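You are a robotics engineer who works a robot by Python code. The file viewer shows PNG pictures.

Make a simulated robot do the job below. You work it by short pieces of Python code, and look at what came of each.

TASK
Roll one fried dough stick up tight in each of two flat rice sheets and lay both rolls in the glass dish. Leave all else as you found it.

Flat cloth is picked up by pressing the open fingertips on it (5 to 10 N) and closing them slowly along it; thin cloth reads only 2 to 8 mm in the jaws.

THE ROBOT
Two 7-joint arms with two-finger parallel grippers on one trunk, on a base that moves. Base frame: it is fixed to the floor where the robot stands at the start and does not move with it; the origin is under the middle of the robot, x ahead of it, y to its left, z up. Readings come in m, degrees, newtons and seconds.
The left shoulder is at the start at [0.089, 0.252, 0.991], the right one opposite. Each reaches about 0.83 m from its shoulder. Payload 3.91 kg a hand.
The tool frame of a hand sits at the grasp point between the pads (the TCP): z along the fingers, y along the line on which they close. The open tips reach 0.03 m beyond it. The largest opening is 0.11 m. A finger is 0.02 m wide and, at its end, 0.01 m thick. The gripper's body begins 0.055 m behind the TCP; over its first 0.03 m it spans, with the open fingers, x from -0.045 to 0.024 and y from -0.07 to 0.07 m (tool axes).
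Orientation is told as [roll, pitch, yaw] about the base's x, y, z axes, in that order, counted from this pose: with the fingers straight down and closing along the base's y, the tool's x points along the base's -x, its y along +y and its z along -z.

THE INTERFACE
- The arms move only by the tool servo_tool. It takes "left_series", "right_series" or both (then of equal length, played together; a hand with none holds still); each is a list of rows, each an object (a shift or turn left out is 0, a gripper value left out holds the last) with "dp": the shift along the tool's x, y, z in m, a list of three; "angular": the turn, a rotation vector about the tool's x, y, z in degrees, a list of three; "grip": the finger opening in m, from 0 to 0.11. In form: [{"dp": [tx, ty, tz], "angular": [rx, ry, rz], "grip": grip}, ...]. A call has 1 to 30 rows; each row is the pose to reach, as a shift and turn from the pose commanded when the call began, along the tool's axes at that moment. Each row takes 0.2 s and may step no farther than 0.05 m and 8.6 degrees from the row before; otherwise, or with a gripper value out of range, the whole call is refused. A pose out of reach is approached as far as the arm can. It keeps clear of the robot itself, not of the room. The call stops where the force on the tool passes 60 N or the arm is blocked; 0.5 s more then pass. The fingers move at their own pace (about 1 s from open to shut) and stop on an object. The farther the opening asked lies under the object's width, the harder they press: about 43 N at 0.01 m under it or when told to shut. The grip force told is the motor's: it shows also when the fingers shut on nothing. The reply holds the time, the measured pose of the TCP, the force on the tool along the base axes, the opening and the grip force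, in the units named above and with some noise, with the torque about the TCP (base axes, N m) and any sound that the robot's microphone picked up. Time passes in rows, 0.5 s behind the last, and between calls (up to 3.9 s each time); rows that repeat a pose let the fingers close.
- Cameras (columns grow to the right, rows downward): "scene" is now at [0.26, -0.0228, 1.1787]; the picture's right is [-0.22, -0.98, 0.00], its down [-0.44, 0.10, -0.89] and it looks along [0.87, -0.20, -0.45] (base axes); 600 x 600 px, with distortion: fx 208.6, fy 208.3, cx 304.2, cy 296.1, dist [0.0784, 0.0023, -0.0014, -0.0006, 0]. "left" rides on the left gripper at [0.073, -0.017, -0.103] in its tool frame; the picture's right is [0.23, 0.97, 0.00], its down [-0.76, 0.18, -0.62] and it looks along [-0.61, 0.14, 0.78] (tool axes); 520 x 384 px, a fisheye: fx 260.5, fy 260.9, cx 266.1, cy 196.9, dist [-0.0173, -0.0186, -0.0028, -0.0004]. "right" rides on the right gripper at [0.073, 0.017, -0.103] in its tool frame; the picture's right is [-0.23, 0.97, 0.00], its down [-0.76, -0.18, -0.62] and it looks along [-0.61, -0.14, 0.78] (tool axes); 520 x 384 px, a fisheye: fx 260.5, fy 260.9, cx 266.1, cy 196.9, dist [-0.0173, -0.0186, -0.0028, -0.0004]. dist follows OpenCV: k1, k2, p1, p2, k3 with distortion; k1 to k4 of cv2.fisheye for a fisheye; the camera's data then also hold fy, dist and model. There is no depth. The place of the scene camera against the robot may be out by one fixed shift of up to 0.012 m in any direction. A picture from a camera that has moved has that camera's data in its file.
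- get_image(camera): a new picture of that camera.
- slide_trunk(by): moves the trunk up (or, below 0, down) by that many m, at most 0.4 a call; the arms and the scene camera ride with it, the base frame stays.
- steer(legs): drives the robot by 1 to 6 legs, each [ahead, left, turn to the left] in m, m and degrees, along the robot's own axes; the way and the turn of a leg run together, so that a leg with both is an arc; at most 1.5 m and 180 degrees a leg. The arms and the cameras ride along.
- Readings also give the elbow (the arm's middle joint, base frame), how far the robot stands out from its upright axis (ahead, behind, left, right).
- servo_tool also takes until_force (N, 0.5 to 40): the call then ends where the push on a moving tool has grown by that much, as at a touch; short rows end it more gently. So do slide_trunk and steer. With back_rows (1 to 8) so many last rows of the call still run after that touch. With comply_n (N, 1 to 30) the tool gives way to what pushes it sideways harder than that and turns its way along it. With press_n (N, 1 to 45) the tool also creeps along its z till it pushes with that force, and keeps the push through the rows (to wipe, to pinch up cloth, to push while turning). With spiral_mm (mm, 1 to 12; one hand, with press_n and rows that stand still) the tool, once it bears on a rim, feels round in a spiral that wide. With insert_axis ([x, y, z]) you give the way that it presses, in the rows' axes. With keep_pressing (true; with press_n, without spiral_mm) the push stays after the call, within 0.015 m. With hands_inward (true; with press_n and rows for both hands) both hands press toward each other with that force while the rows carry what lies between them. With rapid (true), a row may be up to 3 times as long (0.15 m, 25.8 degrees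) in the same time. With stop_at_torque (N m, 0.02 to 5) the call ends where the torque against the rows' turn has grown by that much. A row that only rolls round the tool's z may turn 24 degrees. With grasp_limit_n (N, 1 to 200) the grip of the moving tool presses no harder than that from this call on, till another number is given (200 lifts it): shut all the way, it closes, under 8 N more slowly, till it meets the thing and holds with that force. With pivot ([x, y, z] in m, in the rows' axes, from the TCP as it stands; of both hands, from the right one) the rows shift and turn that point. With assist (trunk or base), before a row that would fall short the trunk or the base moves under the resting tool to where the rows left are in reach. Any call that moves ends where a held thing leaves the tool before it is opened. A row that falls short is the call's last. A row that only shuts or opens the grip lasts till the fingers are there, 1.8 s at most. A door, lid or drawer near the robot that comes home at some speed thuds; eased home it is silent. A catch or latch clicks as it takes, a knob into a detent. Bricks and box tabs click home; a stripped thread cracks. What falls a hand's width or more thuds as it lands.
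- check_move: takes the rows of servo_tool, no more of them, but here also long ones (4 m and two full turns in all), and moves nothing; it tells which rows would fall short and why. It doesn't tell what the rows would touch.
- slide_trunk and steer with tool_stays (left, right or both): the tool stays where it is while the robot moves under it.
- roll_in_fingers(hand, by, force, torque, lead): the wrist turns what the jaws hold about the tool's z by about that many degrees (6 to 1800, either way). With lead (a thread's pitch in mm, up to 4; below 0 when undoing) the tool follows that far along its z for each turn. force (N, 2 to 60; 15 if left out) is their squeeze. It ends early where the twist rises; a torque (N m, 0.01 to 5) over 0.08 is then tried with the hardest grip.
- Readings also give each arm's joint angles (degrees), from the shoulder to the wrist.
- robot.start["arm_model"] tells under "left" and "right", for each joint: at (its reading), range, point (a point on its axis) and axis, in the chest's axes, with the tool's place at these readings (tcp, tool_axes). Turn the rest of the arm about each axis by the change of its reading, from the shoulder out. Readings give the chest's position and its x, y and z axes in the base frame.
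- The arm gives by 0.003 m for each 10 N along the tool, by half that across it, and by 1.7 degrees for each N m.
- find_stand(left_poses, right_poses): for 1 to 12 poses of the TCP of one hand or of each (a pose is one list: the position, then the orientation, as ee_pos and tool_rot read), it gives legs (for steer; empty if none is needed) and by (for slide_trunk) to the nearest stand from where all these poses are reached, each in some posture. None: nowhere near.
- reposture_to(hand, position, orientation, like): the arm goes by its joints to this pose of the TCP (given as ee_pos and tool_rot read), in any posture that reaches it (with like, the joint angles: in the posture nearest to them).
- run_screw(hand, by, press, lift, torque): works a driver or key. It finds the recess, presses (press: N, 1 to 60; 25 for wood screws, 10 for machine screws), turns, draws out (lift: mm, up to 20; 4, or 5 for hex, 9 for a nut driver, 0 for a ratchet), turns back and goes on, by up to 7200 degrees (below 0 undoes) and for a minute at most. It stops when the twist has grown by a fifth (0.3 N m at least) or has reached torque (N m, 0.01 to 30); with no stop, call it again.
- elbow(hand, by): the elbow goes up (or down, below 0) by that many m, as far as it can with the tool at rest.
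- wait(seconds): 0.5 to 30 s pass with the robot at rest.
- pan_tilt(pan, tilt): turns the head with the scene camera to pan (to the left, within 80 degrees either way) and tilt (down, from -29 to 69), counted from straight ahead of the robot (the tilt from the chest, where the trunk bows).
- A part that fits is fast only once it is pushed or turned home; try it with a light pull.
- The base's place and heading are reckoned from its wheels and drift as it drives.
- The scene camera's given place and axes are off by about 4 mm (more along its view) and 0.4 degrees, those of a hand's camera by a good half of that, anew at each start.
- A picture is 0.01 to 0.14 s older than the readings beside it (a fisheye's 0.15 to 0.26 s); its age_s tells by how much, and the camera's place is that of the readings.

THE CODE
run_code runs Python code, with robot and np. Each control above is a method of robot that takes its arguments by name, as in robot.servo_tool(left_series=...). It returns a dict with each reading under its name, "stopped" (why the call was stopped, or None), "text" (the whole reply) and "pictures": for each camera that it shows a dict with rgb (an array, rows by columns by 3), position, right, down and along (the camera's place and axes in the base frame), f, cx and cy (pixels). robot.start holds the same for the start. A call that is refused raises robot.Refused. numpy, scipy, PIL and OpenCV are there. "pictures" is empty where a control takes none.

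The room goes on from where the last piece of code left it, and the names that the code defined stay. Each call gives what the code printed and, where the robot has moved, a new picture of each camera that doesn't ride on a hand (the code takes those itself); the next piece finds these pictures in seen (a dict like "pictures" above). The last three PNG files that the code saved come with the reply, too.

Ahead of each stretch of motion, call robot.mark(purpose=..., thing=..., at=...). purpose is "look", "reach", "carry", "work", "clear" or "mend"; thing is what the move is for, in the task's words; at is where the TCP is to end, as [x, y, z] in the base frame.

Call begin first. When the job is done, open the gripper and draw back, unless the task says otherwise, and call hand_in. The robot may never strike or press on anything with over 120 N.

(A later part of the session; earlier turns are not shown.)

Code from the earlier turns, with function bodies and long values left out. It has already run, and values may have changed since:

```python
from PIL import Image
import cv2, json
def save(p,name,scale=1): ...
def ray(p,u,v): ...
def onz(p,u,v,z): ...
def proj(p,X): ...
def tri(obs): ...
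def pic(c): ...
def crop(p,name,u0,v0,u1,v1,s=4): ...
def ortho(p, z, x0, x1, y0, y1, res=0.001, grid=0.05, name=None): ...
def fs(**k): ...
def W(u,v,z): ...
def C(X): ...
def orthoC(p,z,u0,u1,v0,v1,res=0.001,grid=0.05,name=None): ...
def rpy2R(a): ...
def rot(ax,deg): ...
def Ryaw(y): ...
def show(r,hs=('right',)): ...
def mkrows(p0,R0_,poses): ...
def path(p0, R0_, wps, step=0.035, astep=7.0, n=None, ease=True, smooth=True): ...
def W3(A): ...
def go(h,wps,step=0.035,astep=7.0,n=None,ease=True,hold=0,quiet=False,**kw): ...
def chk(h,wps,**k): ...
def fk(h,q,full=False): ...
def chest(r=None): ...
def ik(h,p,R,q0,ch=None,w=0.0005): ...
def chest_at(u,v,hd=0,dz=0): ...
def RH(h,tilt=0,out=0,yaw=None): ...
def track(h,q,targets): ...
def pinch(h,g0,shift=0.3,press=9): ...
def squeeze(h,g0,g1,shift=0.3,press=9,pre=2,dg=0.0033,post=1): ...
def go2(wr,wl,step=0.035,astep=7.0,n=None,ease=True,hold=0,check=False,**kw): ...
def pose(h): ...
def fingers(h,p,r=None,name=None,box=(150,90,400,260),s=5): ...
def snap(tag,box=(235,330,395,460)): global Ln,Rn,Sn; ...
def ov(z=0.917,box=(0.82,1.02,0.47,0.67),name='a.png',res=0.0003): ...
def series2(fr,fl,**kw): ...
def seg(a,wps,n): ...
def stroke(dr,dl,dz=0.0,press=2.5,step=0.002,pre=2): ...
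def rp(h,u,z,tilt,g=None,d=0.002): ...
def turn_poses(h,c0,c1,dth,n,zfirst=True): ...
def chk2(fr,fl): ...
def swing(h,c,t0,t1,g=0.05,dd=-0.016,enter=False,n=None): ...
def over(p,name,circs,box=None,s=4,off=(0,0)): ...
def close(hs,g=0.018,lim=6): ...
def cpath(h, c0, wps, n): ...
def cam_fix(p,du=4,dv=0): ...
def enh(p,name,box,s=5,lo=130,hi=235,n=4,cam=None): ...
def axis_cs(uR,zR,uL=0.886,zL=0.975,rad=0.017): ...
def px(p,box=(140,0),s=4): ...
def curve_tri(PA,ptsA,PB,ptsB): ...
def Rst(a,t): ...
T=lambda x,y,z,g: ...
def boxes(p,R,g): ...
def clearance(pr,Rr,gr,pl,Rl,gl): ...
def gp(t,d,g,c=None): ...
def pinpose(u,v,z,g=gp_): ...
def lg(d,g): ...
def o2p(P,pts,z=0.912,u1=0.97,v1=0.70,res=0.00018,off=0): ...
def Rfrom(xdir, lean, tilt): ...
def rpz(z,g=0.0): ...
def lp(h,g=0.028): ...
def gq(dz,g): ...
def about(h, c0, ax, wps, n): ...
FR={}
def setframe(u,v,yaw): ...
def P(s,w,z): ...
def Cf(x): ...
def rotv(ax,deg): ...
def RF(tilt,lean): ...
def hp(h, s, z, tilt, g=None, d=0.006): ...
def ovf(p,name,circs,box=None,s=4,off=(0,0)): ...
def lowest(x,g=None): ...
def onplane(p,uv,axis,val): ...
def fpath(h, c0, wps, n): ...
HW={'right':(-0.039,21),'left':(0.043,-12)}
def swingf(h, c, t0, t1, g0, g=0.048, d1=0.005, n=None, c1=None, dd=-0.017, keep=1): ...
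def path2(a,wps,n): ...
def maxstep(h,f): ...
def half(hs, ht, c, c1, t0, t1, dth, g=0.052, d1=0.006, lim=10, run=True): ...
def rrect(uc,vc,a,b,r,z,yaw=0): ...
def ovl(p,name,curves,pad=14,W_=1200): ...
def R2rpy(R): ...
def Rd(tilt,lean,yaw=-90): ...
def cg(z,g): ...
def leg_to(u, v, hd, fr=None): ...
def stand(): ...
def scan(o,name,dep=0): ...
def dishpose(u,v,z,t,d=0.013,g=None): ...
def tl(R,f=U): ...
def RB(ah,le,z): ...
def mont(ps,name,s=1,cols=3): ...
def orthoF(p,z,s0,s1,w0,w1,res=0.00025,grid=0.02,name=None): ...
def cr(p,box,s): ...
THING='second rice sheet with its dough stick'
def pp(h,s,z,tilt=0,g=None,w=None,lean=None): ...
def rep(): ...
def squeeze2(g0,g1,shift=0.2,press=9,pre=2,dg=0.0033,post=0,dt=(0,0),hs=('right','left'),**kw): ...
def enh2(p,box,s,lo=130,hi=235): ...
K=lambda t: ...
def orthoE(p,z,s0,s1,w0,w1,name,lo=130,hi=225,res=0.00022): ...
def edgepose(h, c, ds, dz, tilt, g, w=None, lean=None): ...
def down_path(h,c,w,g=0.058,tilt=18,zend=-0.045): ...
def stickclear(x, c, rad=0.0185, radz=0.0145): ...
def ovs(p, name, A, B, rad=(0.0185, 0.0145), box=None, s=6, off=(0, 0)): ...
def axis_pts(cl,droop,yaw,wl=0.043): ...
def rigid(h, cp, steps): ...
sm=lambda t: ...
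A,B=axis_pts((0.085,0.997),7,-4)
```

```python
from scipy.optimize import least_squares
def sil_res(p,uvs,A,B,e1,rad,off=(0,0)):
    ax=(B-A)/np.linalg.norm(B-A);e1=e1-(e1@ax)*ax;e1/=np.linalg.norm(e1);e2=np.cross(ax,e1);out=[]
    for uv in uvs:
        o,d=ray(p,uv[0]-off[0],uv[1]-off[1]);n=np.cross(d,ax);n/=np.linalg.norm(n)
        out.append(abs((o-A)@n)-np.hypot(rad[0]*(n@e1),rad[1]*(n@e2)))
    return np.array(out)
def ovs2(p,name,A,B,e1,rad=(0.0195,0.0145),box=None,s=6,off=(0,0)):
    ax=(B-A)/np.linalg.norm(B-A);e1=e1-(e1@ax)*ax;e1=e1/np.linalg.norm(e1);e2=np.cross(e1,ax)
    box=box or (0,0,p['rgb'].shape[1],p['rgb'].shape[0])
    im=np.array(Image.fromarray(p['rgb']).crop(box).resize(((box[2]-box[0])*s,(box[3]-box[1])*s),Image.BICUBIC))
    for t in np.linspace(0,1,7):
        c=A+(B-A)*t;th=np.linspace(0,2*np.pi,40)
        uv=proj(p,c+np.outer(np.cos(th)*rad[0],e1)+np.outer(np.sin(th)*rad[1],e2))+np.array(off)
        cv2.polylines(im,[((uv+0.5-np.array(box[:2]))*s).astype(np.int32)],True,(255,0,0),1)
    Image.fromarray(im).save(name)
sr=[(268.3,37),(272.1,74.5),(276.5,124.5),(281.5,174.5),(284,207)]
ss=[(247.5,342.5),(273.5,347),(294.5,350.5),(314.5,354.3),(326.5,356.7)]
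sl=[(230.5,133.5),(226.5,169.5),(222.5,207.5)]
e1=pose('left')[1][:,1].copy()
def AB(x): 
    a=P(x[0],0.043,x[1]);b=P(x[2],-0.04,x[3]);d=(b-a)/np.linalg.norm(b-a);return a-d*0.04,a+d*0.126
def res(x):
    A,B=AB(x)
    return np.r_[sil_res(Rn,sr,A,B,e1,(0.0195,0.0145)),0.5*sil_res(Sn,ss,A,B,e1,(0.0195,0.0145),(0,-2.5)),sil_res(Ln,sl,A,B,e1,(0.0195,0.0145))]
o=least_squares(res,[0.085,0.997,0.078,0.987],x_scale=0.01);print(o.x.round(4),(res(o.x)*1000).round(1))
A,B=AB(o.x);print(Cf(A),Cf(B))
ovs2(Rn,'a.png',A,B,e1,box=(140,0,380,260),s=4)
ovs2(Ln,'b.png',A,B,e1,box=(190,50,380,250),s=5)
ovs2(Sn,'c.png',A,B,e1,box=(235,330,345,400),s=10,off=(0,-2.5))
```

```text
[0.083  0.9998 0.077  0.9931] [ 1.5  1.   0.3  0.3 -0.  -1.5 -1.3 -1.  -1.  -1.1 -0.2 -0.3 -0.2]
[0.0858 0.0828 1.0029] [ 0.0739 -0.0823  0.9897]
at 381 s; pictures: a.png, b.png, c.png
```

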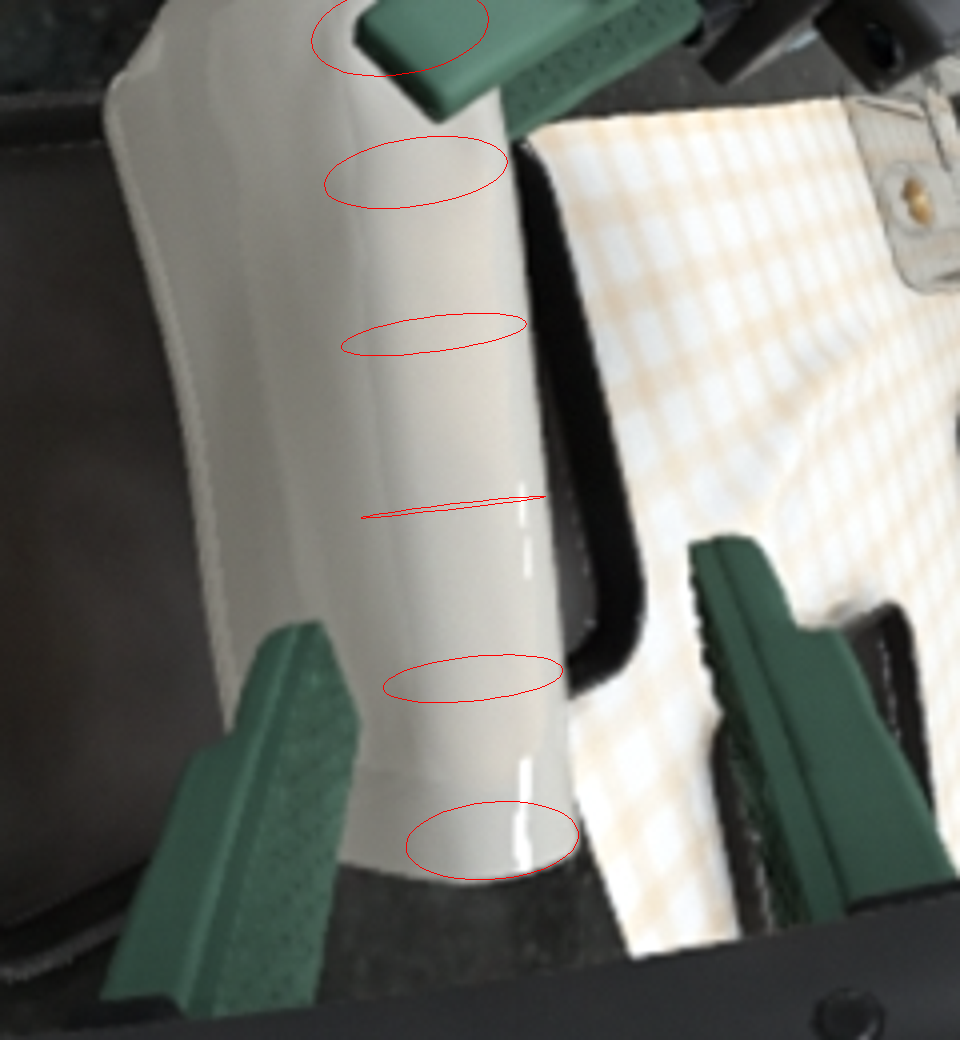

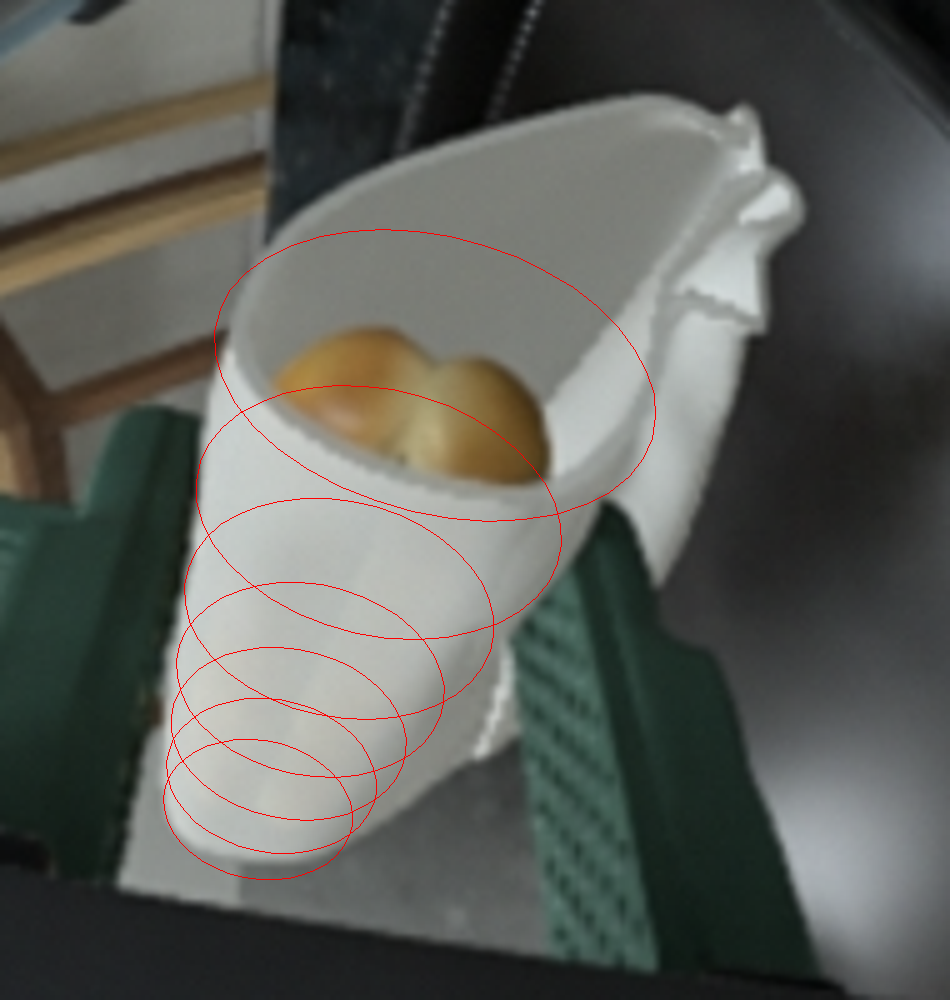

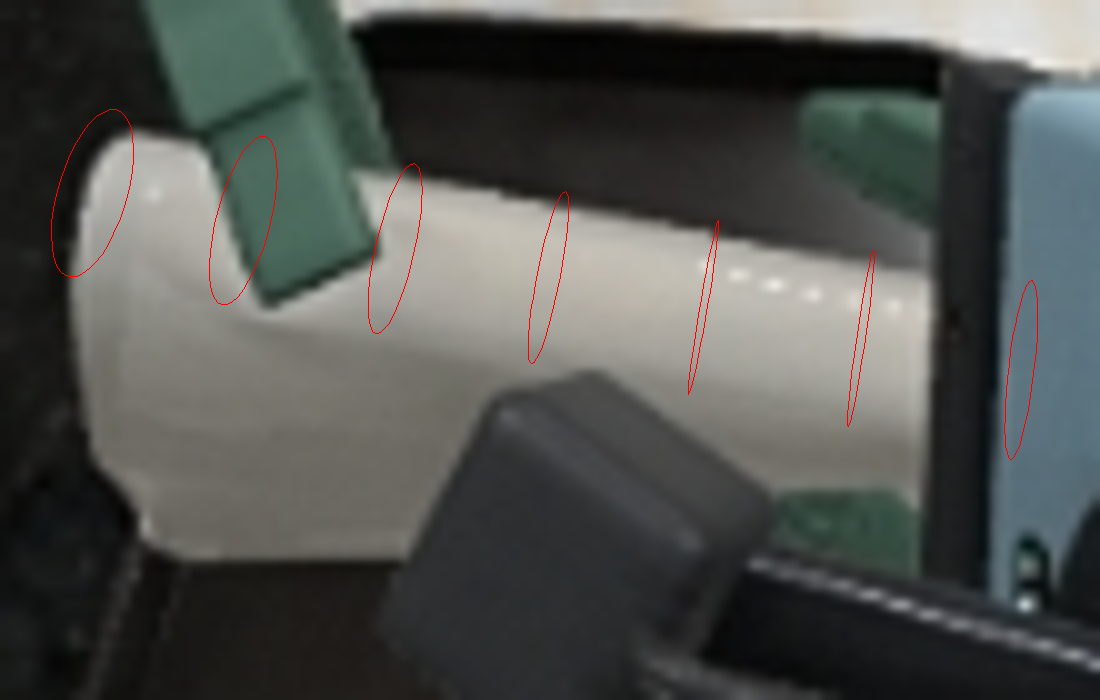

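```python
print(HW)
cR=(0.0785,0.991);cB=(0.085,0.997)
x0=hp('right',*cR,-52,0.052,0.009)
p0,R0_=pose('right')
up=R0_[:,1]
mid=(p0+up*((x0[0]-p0)@up)*0.9+R0_[:,2]*0.008,x0[1],0.052)
x1=hp('right',*cB,-52,0.030,0.008)
fr=path(p0,R0_,[mid,x0],n=4,ease=False)
fr+=[(x0[0]+(x1[0]-x0[0])*t,x0[1],g) for t,g in ((0.2,0.045),(0.55,0.038),(1,0.031))]+[(x1[0],x1[1],0.012)]
pl,Rl=pose('left')
print(min(clearance(*x[:2],max(x[2],0.026),pl,Rl,0.0385) for x in fr),maxstep('right',fr))
if chk2(fr,None):
    robot.mark(purpose='reach',thing=THING,at=fr[-1][0].tolist())
    series2(fr,None,grasp_limit_n=11);rep();snap('n1')
```

```text
{'right': (-0.039, 21), 'left': (0.043, -12)}
(np.float64(0.0597), 5, 3) [0.009 0.104]
every row is in reach
t 384.2 stop=None
 right uvz [1.1056 0.8098 1.0096] rot [53.4, 12.7, -164.4] F(uvz) [-0.6  0.   0.3] T [0.12 0.05 0.01] gap 0.028 gf 7.5 q [146.1, 20.8, -114.0, 136.7, -138.9, 72.6, 37.3]
 left uvz [1.1977 0.759  1.0109] rot [-55.4, -16.6, -157.7] F(uvz) [ 0.5 -0.9 -0.9] T [-0.08  0.01 -0.01] gap 0.0386 gf 8.0 q [119.7, 22.9, -93.1, 68.6, 147.7, -101.6, -29.8]
  | right joints allow a turn about the tool's z of: [190.0, -230.0]
  | stops so far: 1
right tip [ 0.0931 -0.0362  0.9922] (-52, 21, 0) F [ 0.1 -0.6  0.3] T [-0.08  0.11  0.01] gap 0.028 gf 7.5
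left tip [0.0787 0.0401 0.9946] (52, -28, 1) F [ 0.8  0.7 -0.9] T [ 0.01 -0.08 -0.01] gap 0.0386 gf 8.0
at 384 s; pictures: scene, a.png, b.png, c.png
```

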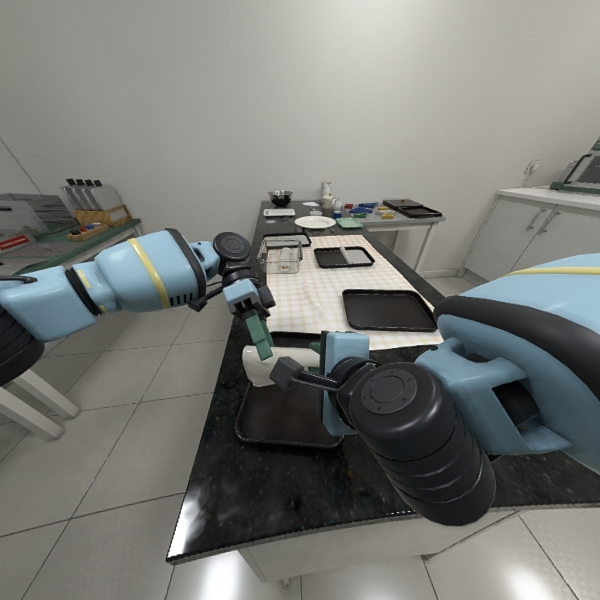

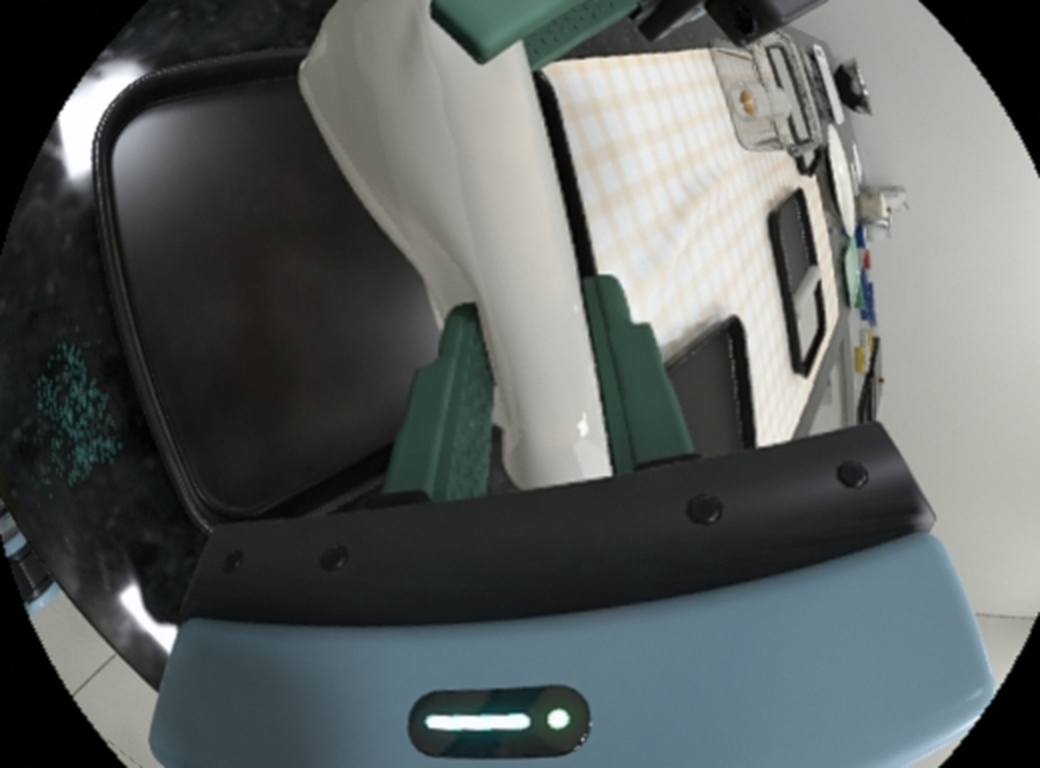

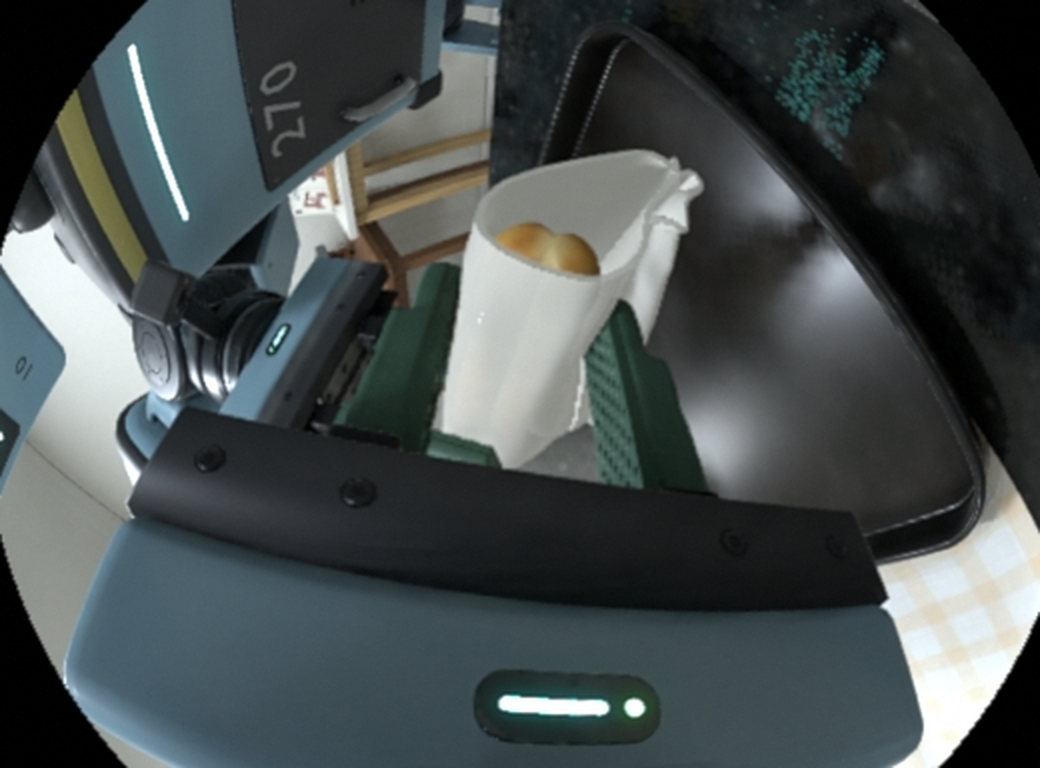

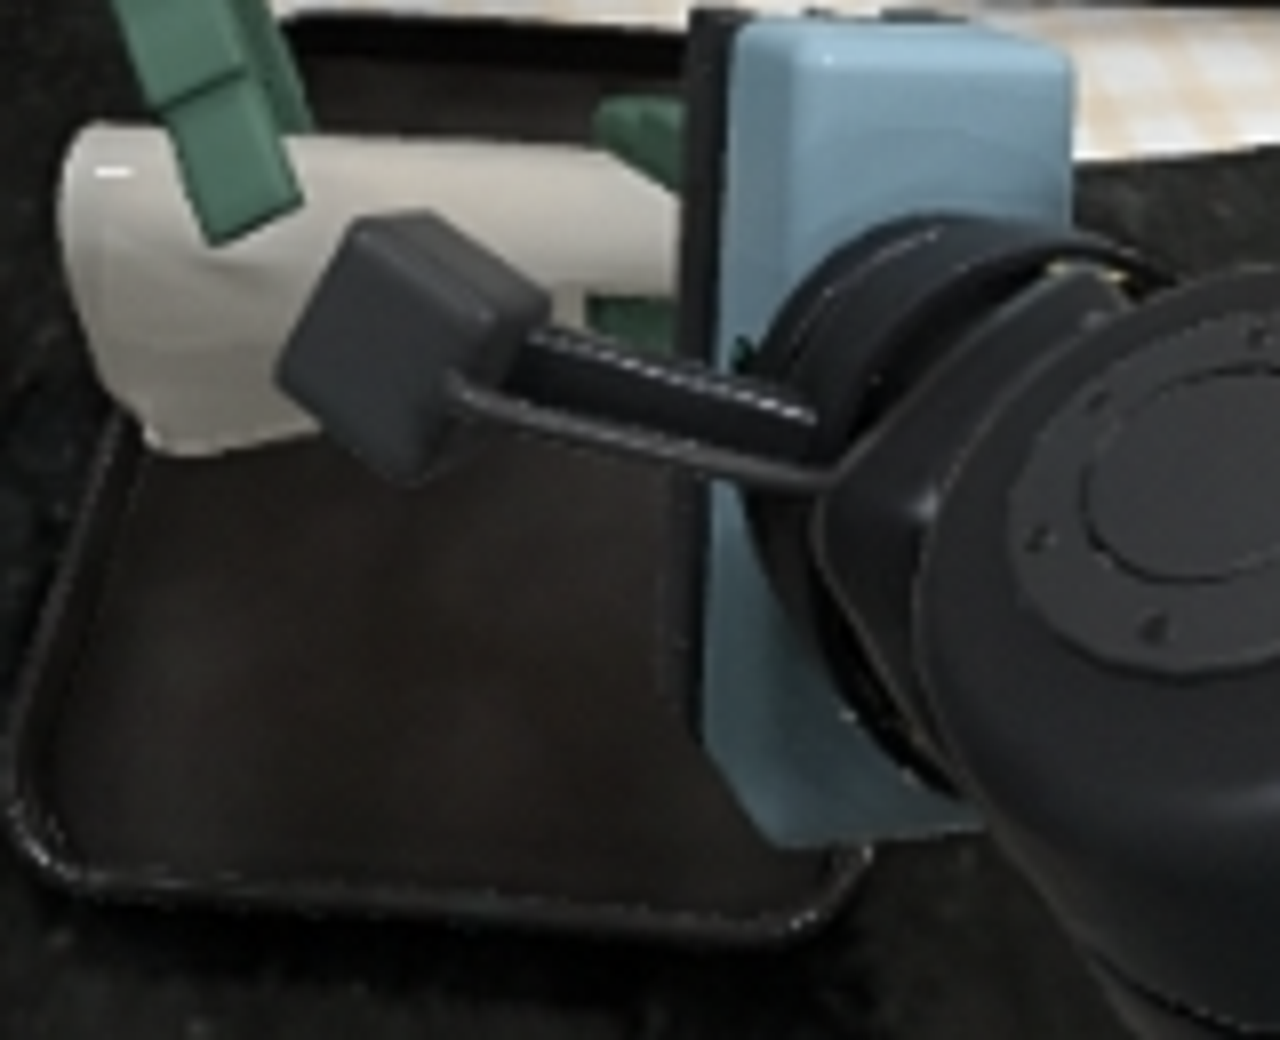

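```python
c1=(0.085,1.008)
fs=swingf('left',cB,52,-55,0.0386,0.054,0.008,c1=c1,keep=0.6,n=20)
# stop short of the last approach
k=[i for i,x in enumerate(fs) if (x[0]+0.03*x[1][:,2]-P(c1[0],0.043,c1[1]))@x[1][:,2]<-0.012][-1]
print(len(fs),k,[tl(x[1],FR['f'])[0] for x in fs])
fs=fs[:k+1]
fs[-1]=hp('left',*c1,-52,0.054,-0.015)
n=len(fs)
ft=[pose('right')]*3+fpath('right',cB,[(0.085,1.002,51),(c1[0],c1[1],102)],n-3)
print([tl(x[1],FR['f'])[0] for x in ft])
print(min(clearance(*ft[i][:2],0.028,*fs[i]) for i in range(n)),maxstep('right',ft),maxstep('left',fs))
print([stickclear(x,(0.085,0.997+0.011*max(0,i-2)/(n-3)),0.0195,0.0195) for i,x in enumerate(fs)])
chk2(ft,fs)
```

```text
21 17 [52, 52, 51, 46, 40, 35, 29, 22, 15, 8, 1, -7, -14, -21, -28, -35, -42, -49, -51, -53, -55]
[-52, -52, -52, -46, -41, -35, -28, -21, -13, -5, 4, 12, 20, 27, 34, 40, 45, 50]
(np.float64(0.0122), 2, 0) [3.000e-03 8.488e+00] [9.0000e-03 1.0052e+01]
[0.001, 0.0036, 0.0028, 0.0044, 0.0073, 0.0095, 0.0081, 0.0083, 0.0098, 0.0115, 0.012, 0.0116, 0.0113, 0.0102, 0.0093, 0.009, 0.0092, 0.0104]
every row is in reach
at 384 s; pictures: scene
```

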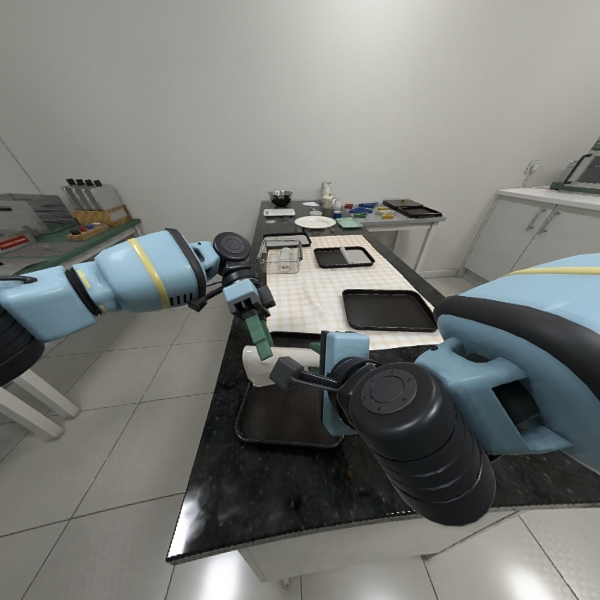

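```python
fs[-1]=hp('left',*c1,-49,0.054,-0.015);fs.append(hp('left',*c1,-54,0.054,-0.014));ft.append(ft[-1])
print(maxstep('right',ft),maxstep('left',fs))
if chk2(ft,fs):
    robot.mark(purpose='work',thing=THING+' (feed the sheet over the stick)',at=ft[-1][0].tolist())
    series2(ft,fs);rep();snap('n2')
```

```text
[3.000e-03 8.488e+00] [0.009 7.087]
every row is in reach
t 388.5 stop=None
 right uvz [1.0993 0.7806 1.019 ] rot [-51.5, 13.2, 162.5] F(uvz) [-0.4 -1.8 -3.5] T [-0.12  0.31 -0.12] gap 0.0269 gf 10.7 q [123.9, 18.1, -96.9, 71.0, -30.7, 92.7, -22.6]
 left uvz [1.2043 0.8078 1.0358] rot [53.0, -6.8, 169.6] F(uvz) [0.  1.9 3. ] T [ 0.06 -0.05  0.  ] gap 0.0544 gf 0.0 q [142.0, 36.7, -105.1, 144.0, 45.7, -75.8, 17.2]
  | left joints allow a turn about the tool's z of: [210.0, -210.0]
  | right joints allow a turn about the tool's z of: [220.0, -170.0]
  | stops so far: 1
right tip [ 0.0797 -0.0356  1.0008] (50, 21, 0) F [ 1.8  0.  -3.5] T [-0.28 -0.19 -0.12] gap 0.0269 gf 10.7
left tip [0.0737 0.0437 1.0179] (-52, -12, 0) F [-1.9 -0.4  3. ] T [0.04 0.07 0.  ] gap 0.0544 gf 0.0
at 388 s; pictures: scene, a.png, b.png, c.png
```

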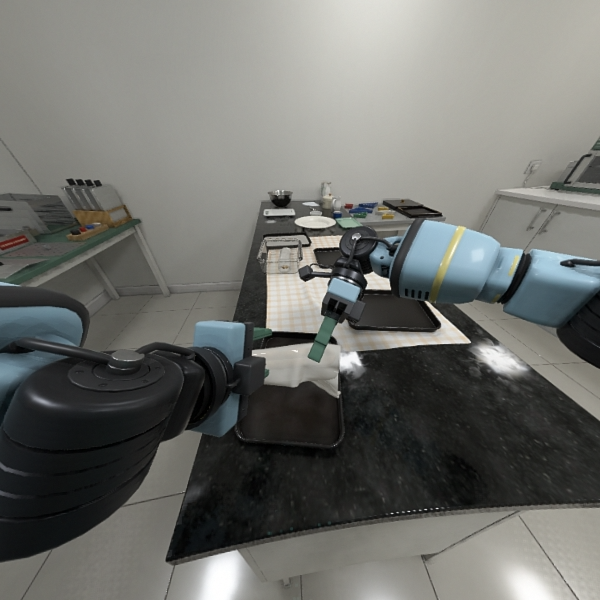

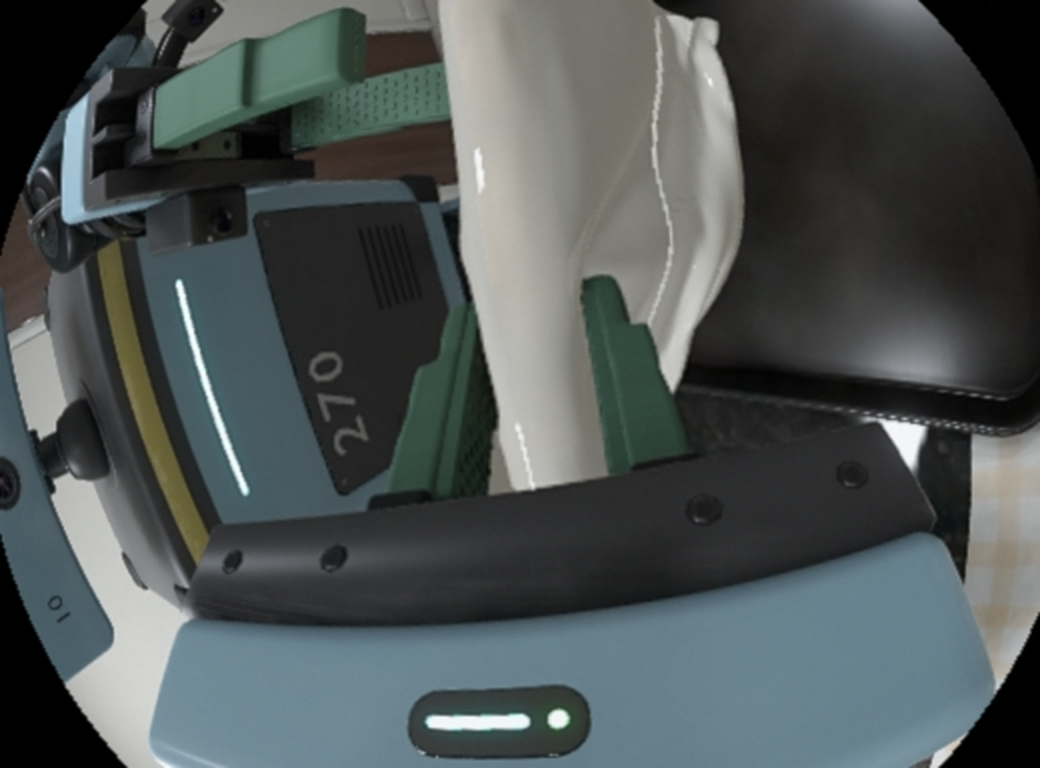

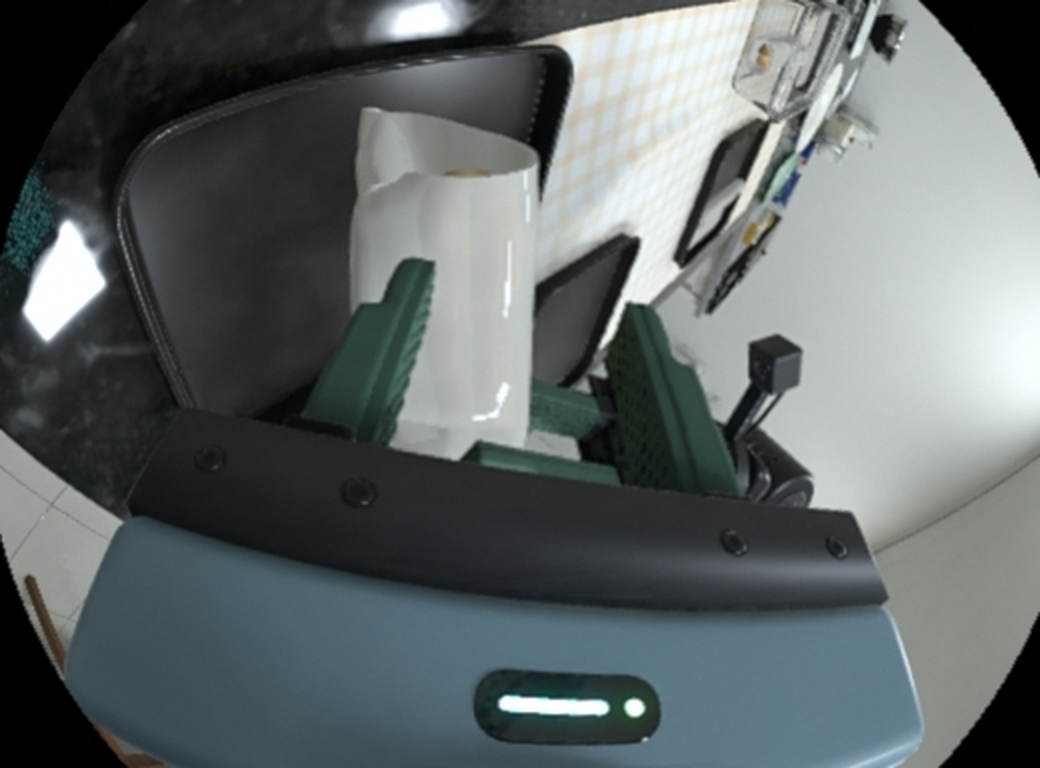

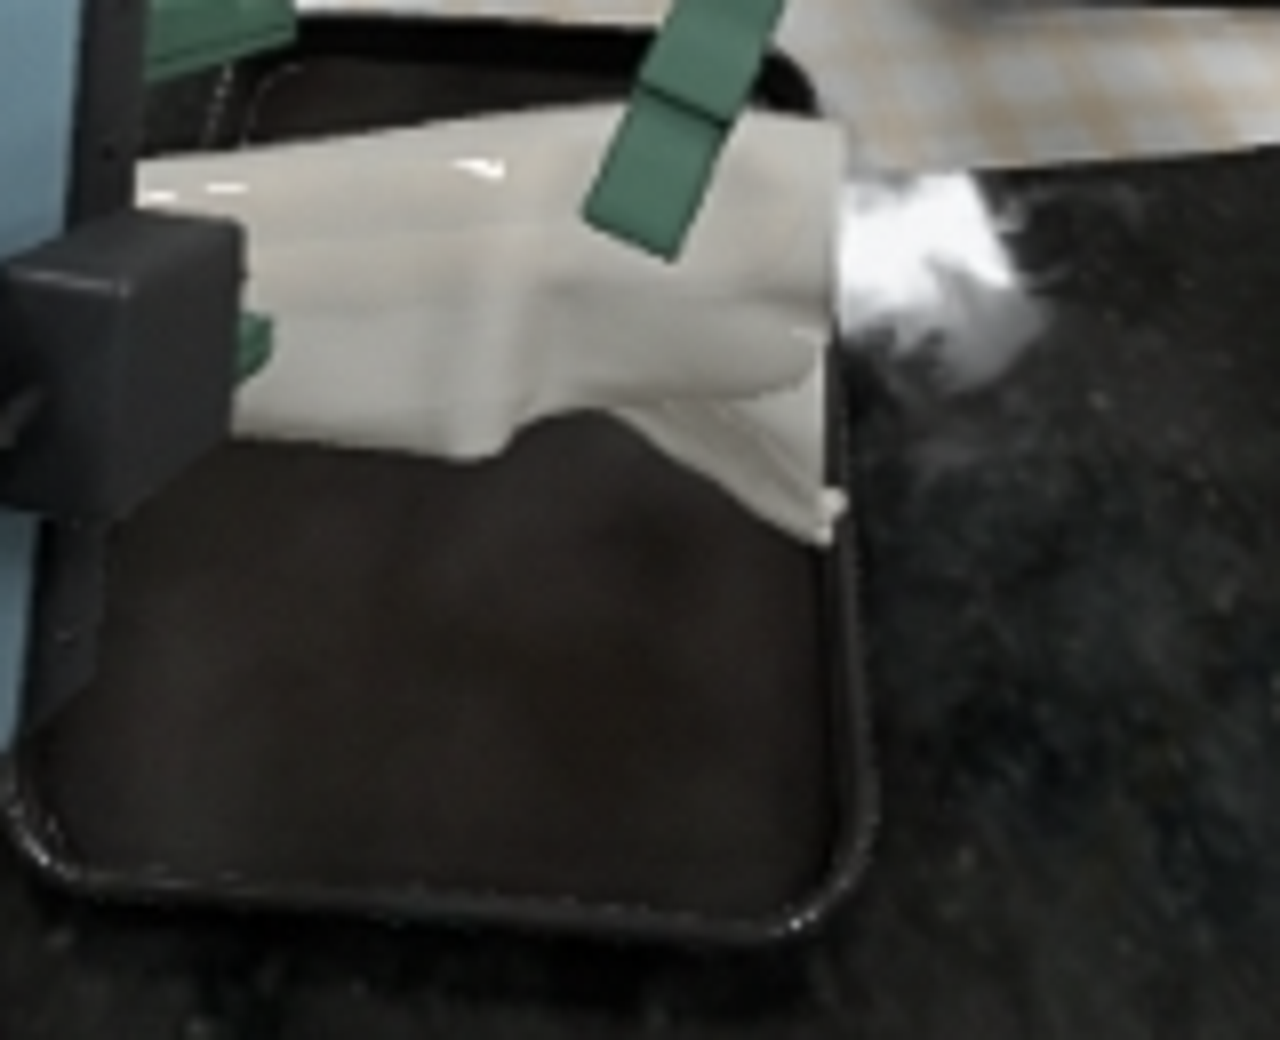

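```python
enh(Rn,'a.png',(200,0,400,260),s=4,lo=60,hi=230)
enh(Ln,'b.png',(150,30,330,250),s=5,lo=60,hi=230)
```

```text
at 388 s; pictures: a.png, b.png
```

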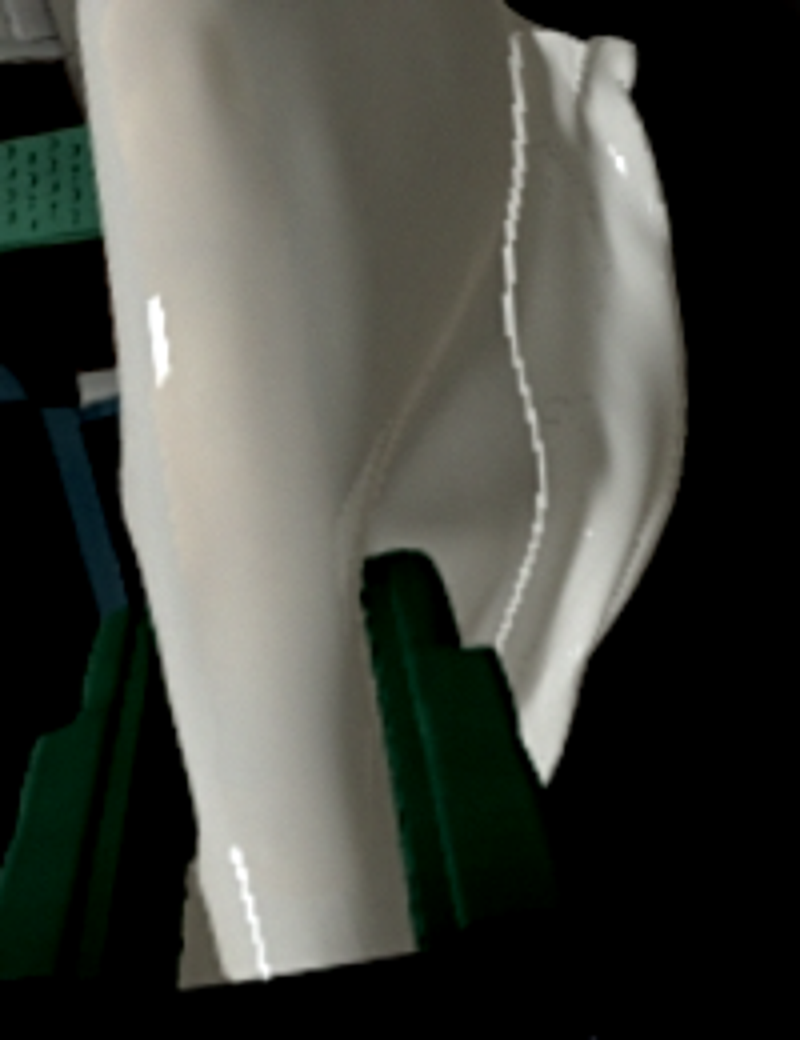

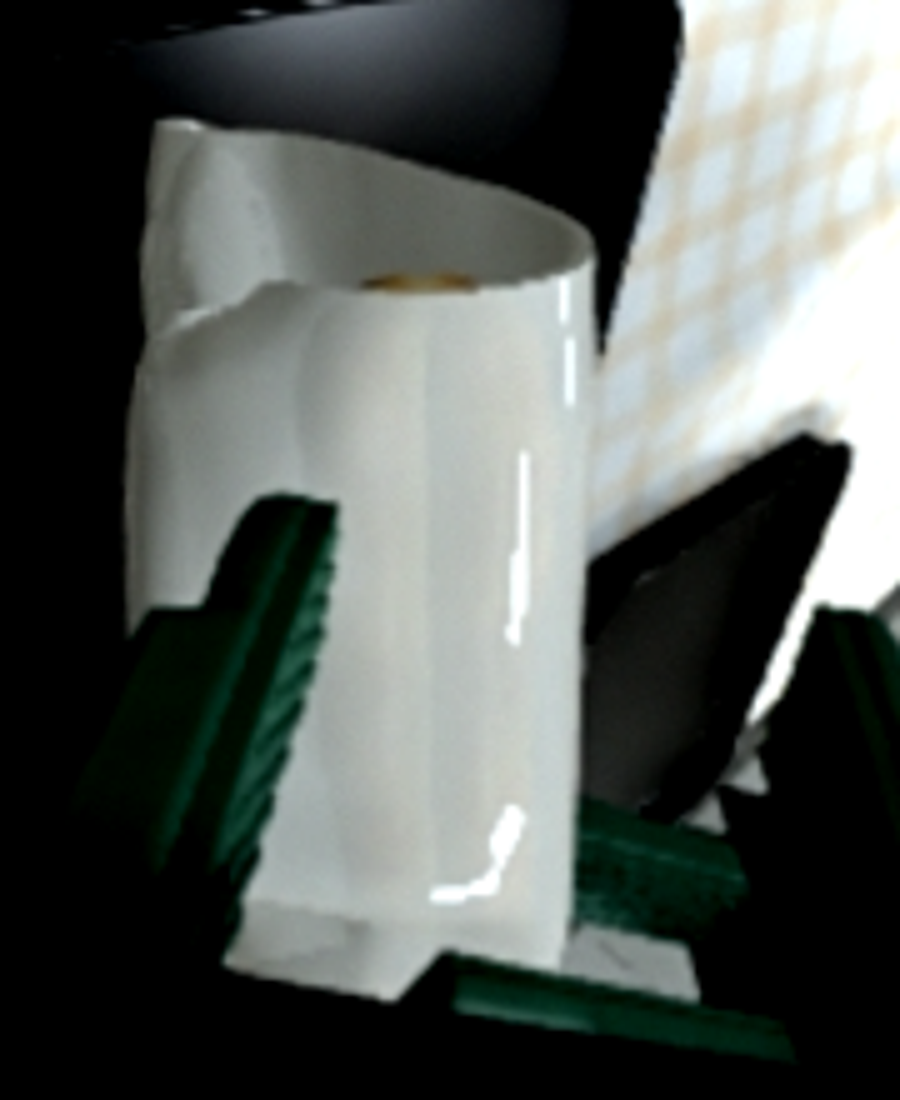

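```python
def fitst(obs,e1,x0,rad=(0.0195,0.0145),prior=0.02):
    def res(x):
        A,B=AB(x)
        return np.r_[np.concatenate([wt*sil_res(p,uv,A,B,e1,rad,off) for p,uv,off,wt in obs]),prior*(x-np.array(x0))]
    o=least_squares(res,x0,x_scale=0.01);print(o.x.round(4),(res(o.x)*1000).round(1));return o.x
e1=pose('right')[1][:,2].copy();e1-=FR['a']*(e1@FR['a'])
x=fitst([(Ln,[(268.5,81.5),(267.5,129.5),(265.5,179.5),(263.5,215.5)],(0,0),1),(Sn,[(252,349.5),(272,347),(290.8,344.5)],(0,-2.5),0.5),(Rn,[(219.5,0),(224.5,49.5),(229.5,99.5),(249.5,214.5)],(0,0),1)],e1,[0.08,1.0,0.085,1.008])
A,B=AB(x);print(Cf(A),Cf(B))
ovs2(Rn,'a.png',A,B,e1,box=(140,0,380,260),s=4)
ovs2(Ln,'b.png',A,B,e1,box=(150,30,340,250),s=5)
ovs2(Sn,'c.png',A,B,e1,box=(235,330,345,400),s=10,off=(0,-2.5))
```

```text
[0.076  0.9918 0.0855 1.005 ] [-0.1  0.4  0.4 -0.1 -0.3 -0.4 -0.3 -0.5  0.   0.9 -0.5 -0.1 -0.2  0.
 -0.1]
[0.0715 0.0823 0.9856] [ 0.0902 -0.0806  1.0115]
at 388 s; pictures: a.png, b.png, c.png
```

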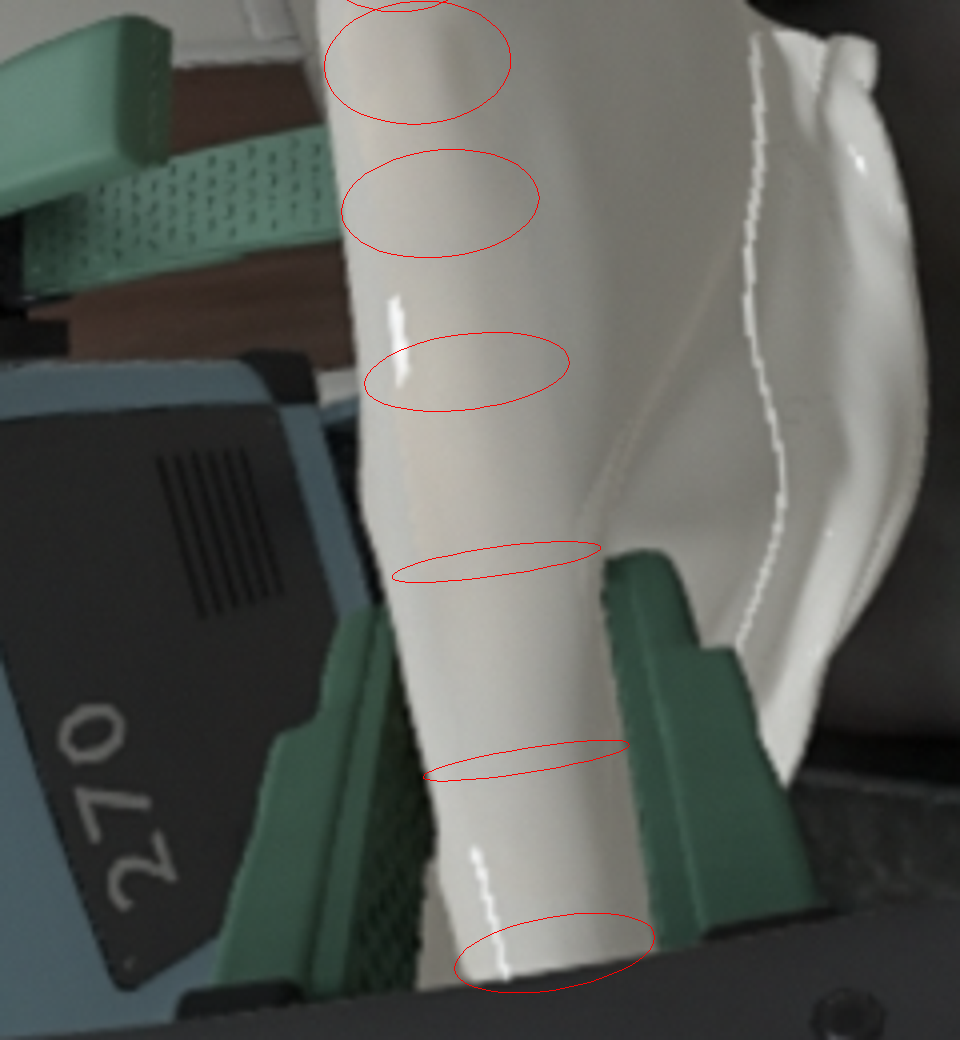

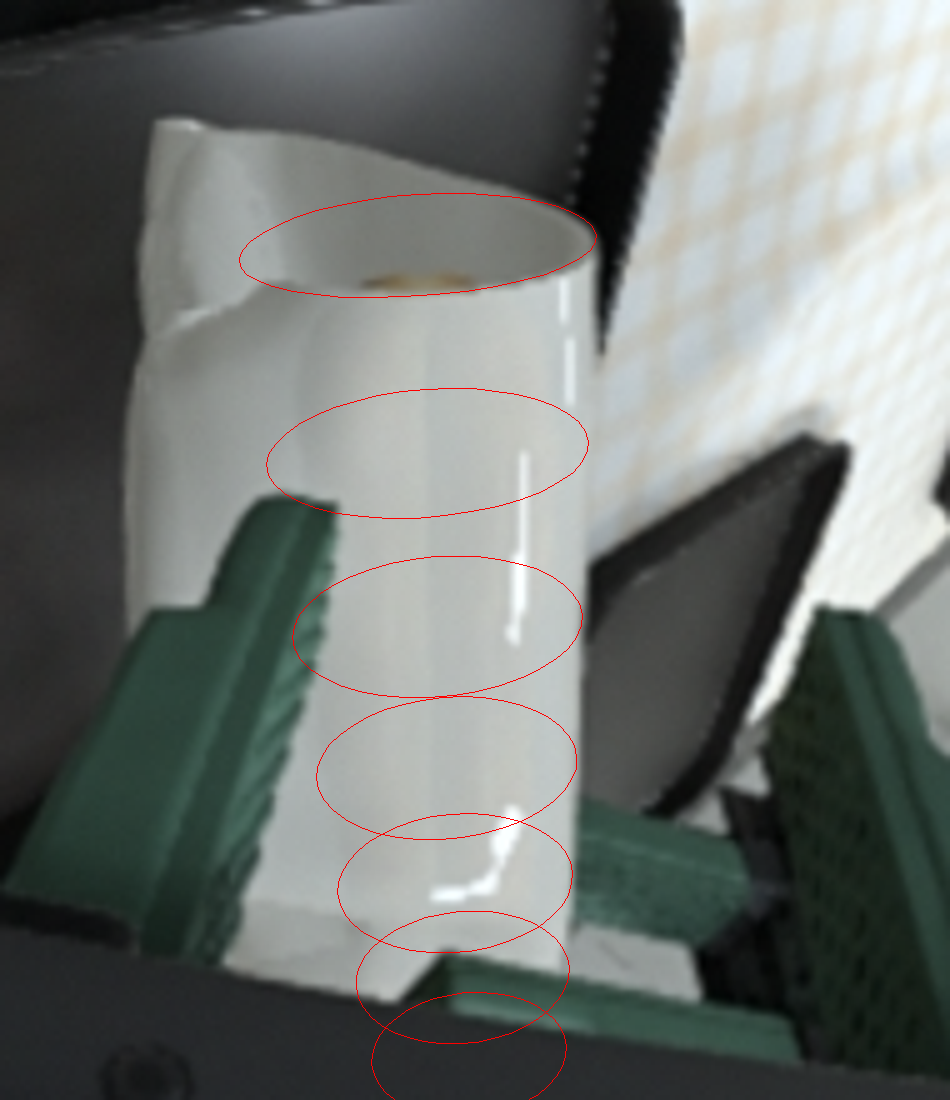

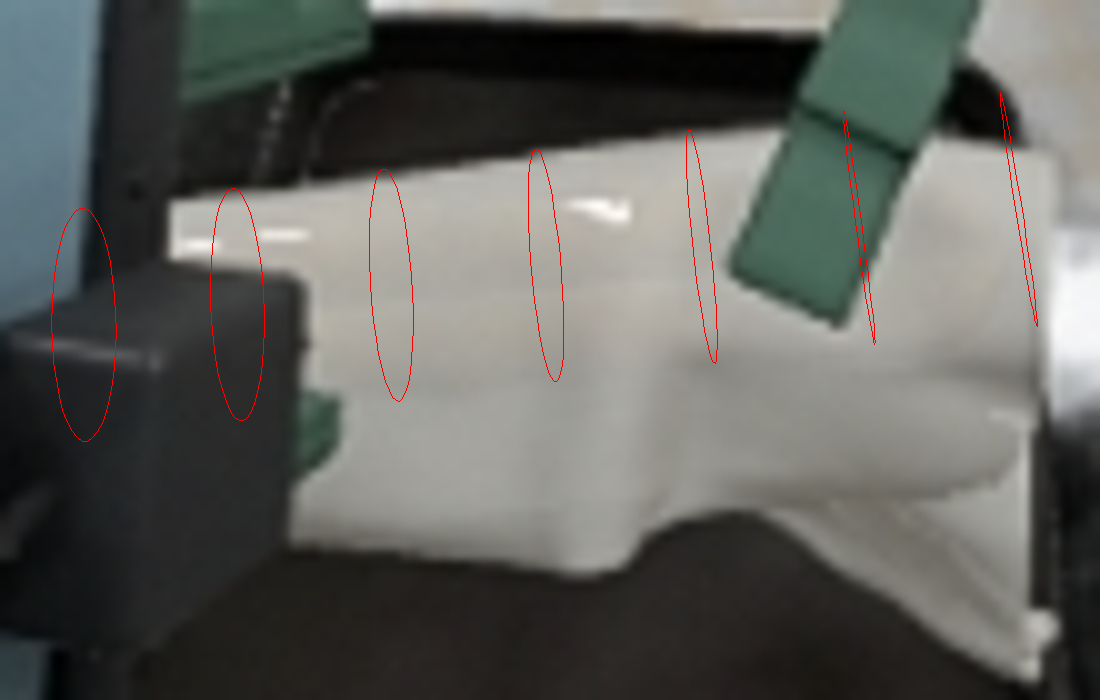

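```python
p0,R0_=pose('left');cL=(0.0755,0.9925)
x0=hp('left',*cL,-52,0.058,0.008);xa=hp('left',*cL,-52,0.058,-0.021)
fl=path(p0,R0_,[(p0-0.007*R0_[:,2]-0.002*R0_[:,1],R0_,0.058),xa,x0],step=0.009,n=7,ease=False)
for x_ in fl: print(Cf(x_[0]+0.03*x_[1][:,2]))
pr,Rr=pose('right')
print(min(clearance(pr,Rr,0.027,*x_) for x_ in fl),maxstep('left',fl))
if chk2(None,fl):
    robot.mark(purpose='reach',thing=THING,at=fl[-1][0].tolist())
    series2(None,fl);rep();snap('n3')
```

```text
[0.0674 0.0451 1.0197]
[0.0621 0.0466 1.0144]
[0.059  0.0475 1.0062]
[0.06   0.0472 1.0008]
[0.0641 0.0461 0.9958]
[0.0713 0.0442 0.9914]
[0.0818 0.0413 0.9876]
(np.float64(0.0605), 5, 4) [0.012 0.33 ]
left hand would fall short: row 1, 2, 3, 4, 5, 6 (row 1: joint 4 at its end (1 is at the shoulder); short by 0.007 m and 0.0 degrees; another posture of the arm reaches the last pose; with assist the robot looks for a place from which the rows are in reach)
at 388 s; pictures: scene
```

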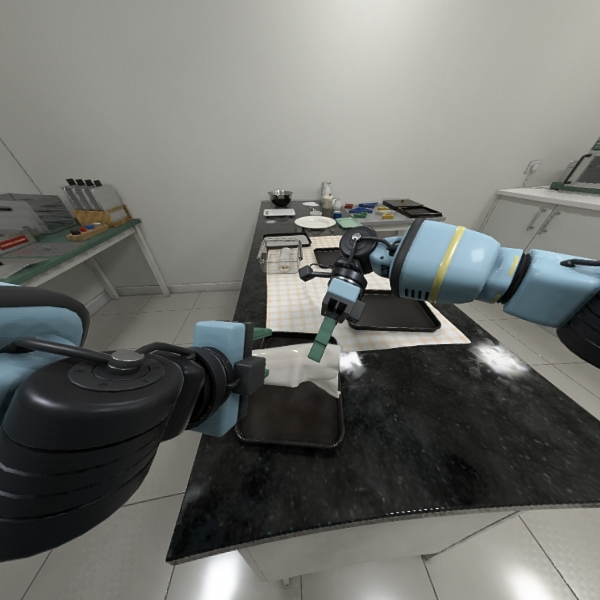

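```python
d_=(A-B)/np.linalg.norm(A-B);rv=np.cross(d_,FR['a']);ang=np.degrees(np.arcsin(np.linalg.norm(rv)));rv/=np.linalg.norm(rv);print(ang)
cp=P(0.0855,-0.04,1.005);pr,Rr=pose('right');zl=P(0.788,0,-0.616)-P(0,0,0)
def rp(t,sh):
    Rk=rotv(rv,ang*t);return (cp+sh+Rk@(pr-cp),Rk@Rr)
sh1=P(0.0905,-0.04,1.003)-cp
fr=[rp(0,zl*0.005),rp(0.15,zl*0.007),rp(0.5,zl*0.007),rp(0.85,sh1),rp(1,sh1)]
cC=(0.0905,1.003)
p0,R0_=pose('left')
print(tl(fr[-1][1],FR['f']))
x0=hp('left',*cC,-52,0.058,0.008)
fl=[(p0,R0_,0.058)]*3+[(p0+(x0[0]-p0)*t+R0_[:,1]*(-0.002*(1-t)),R0_,0.058) for t in (0.05,0.2)]+[(p0+(x0[0]-p0)*t,x0[1],0.058) for t in (0.5,0.8,1)]
fr+=[fr[-1]]*3
for x_ in fl: print(Cf(x_[0]+0.03*x_[1][:,2]))
print(min(clearance(*a_[:2],0.027,*b_) for a_,b_ in zip(fr,fl)),maxstep('left',fl),maxstep('right',fr))
chk2(fr,fl)
```

```text
11.08946710983723
(51, 32, 4)
[0.0743 0.0436 1.0171]
[0.0743 0.0436 1.0171]
[0.0743 0.0436 1.0171]
[0.0743 0.0435 1.0147]
[0.0779 0.0432 1.0121]
[0.0855 0.0423 1.0075]
[0.0923 0.0417 1.0019]
[0.0968 0.0413 0.9981]
(np.float64(0.0628), 3, 5) [0.009 0.722] [0.005 3.881]
every row is in reach
at 388 s; pictures: scene
```

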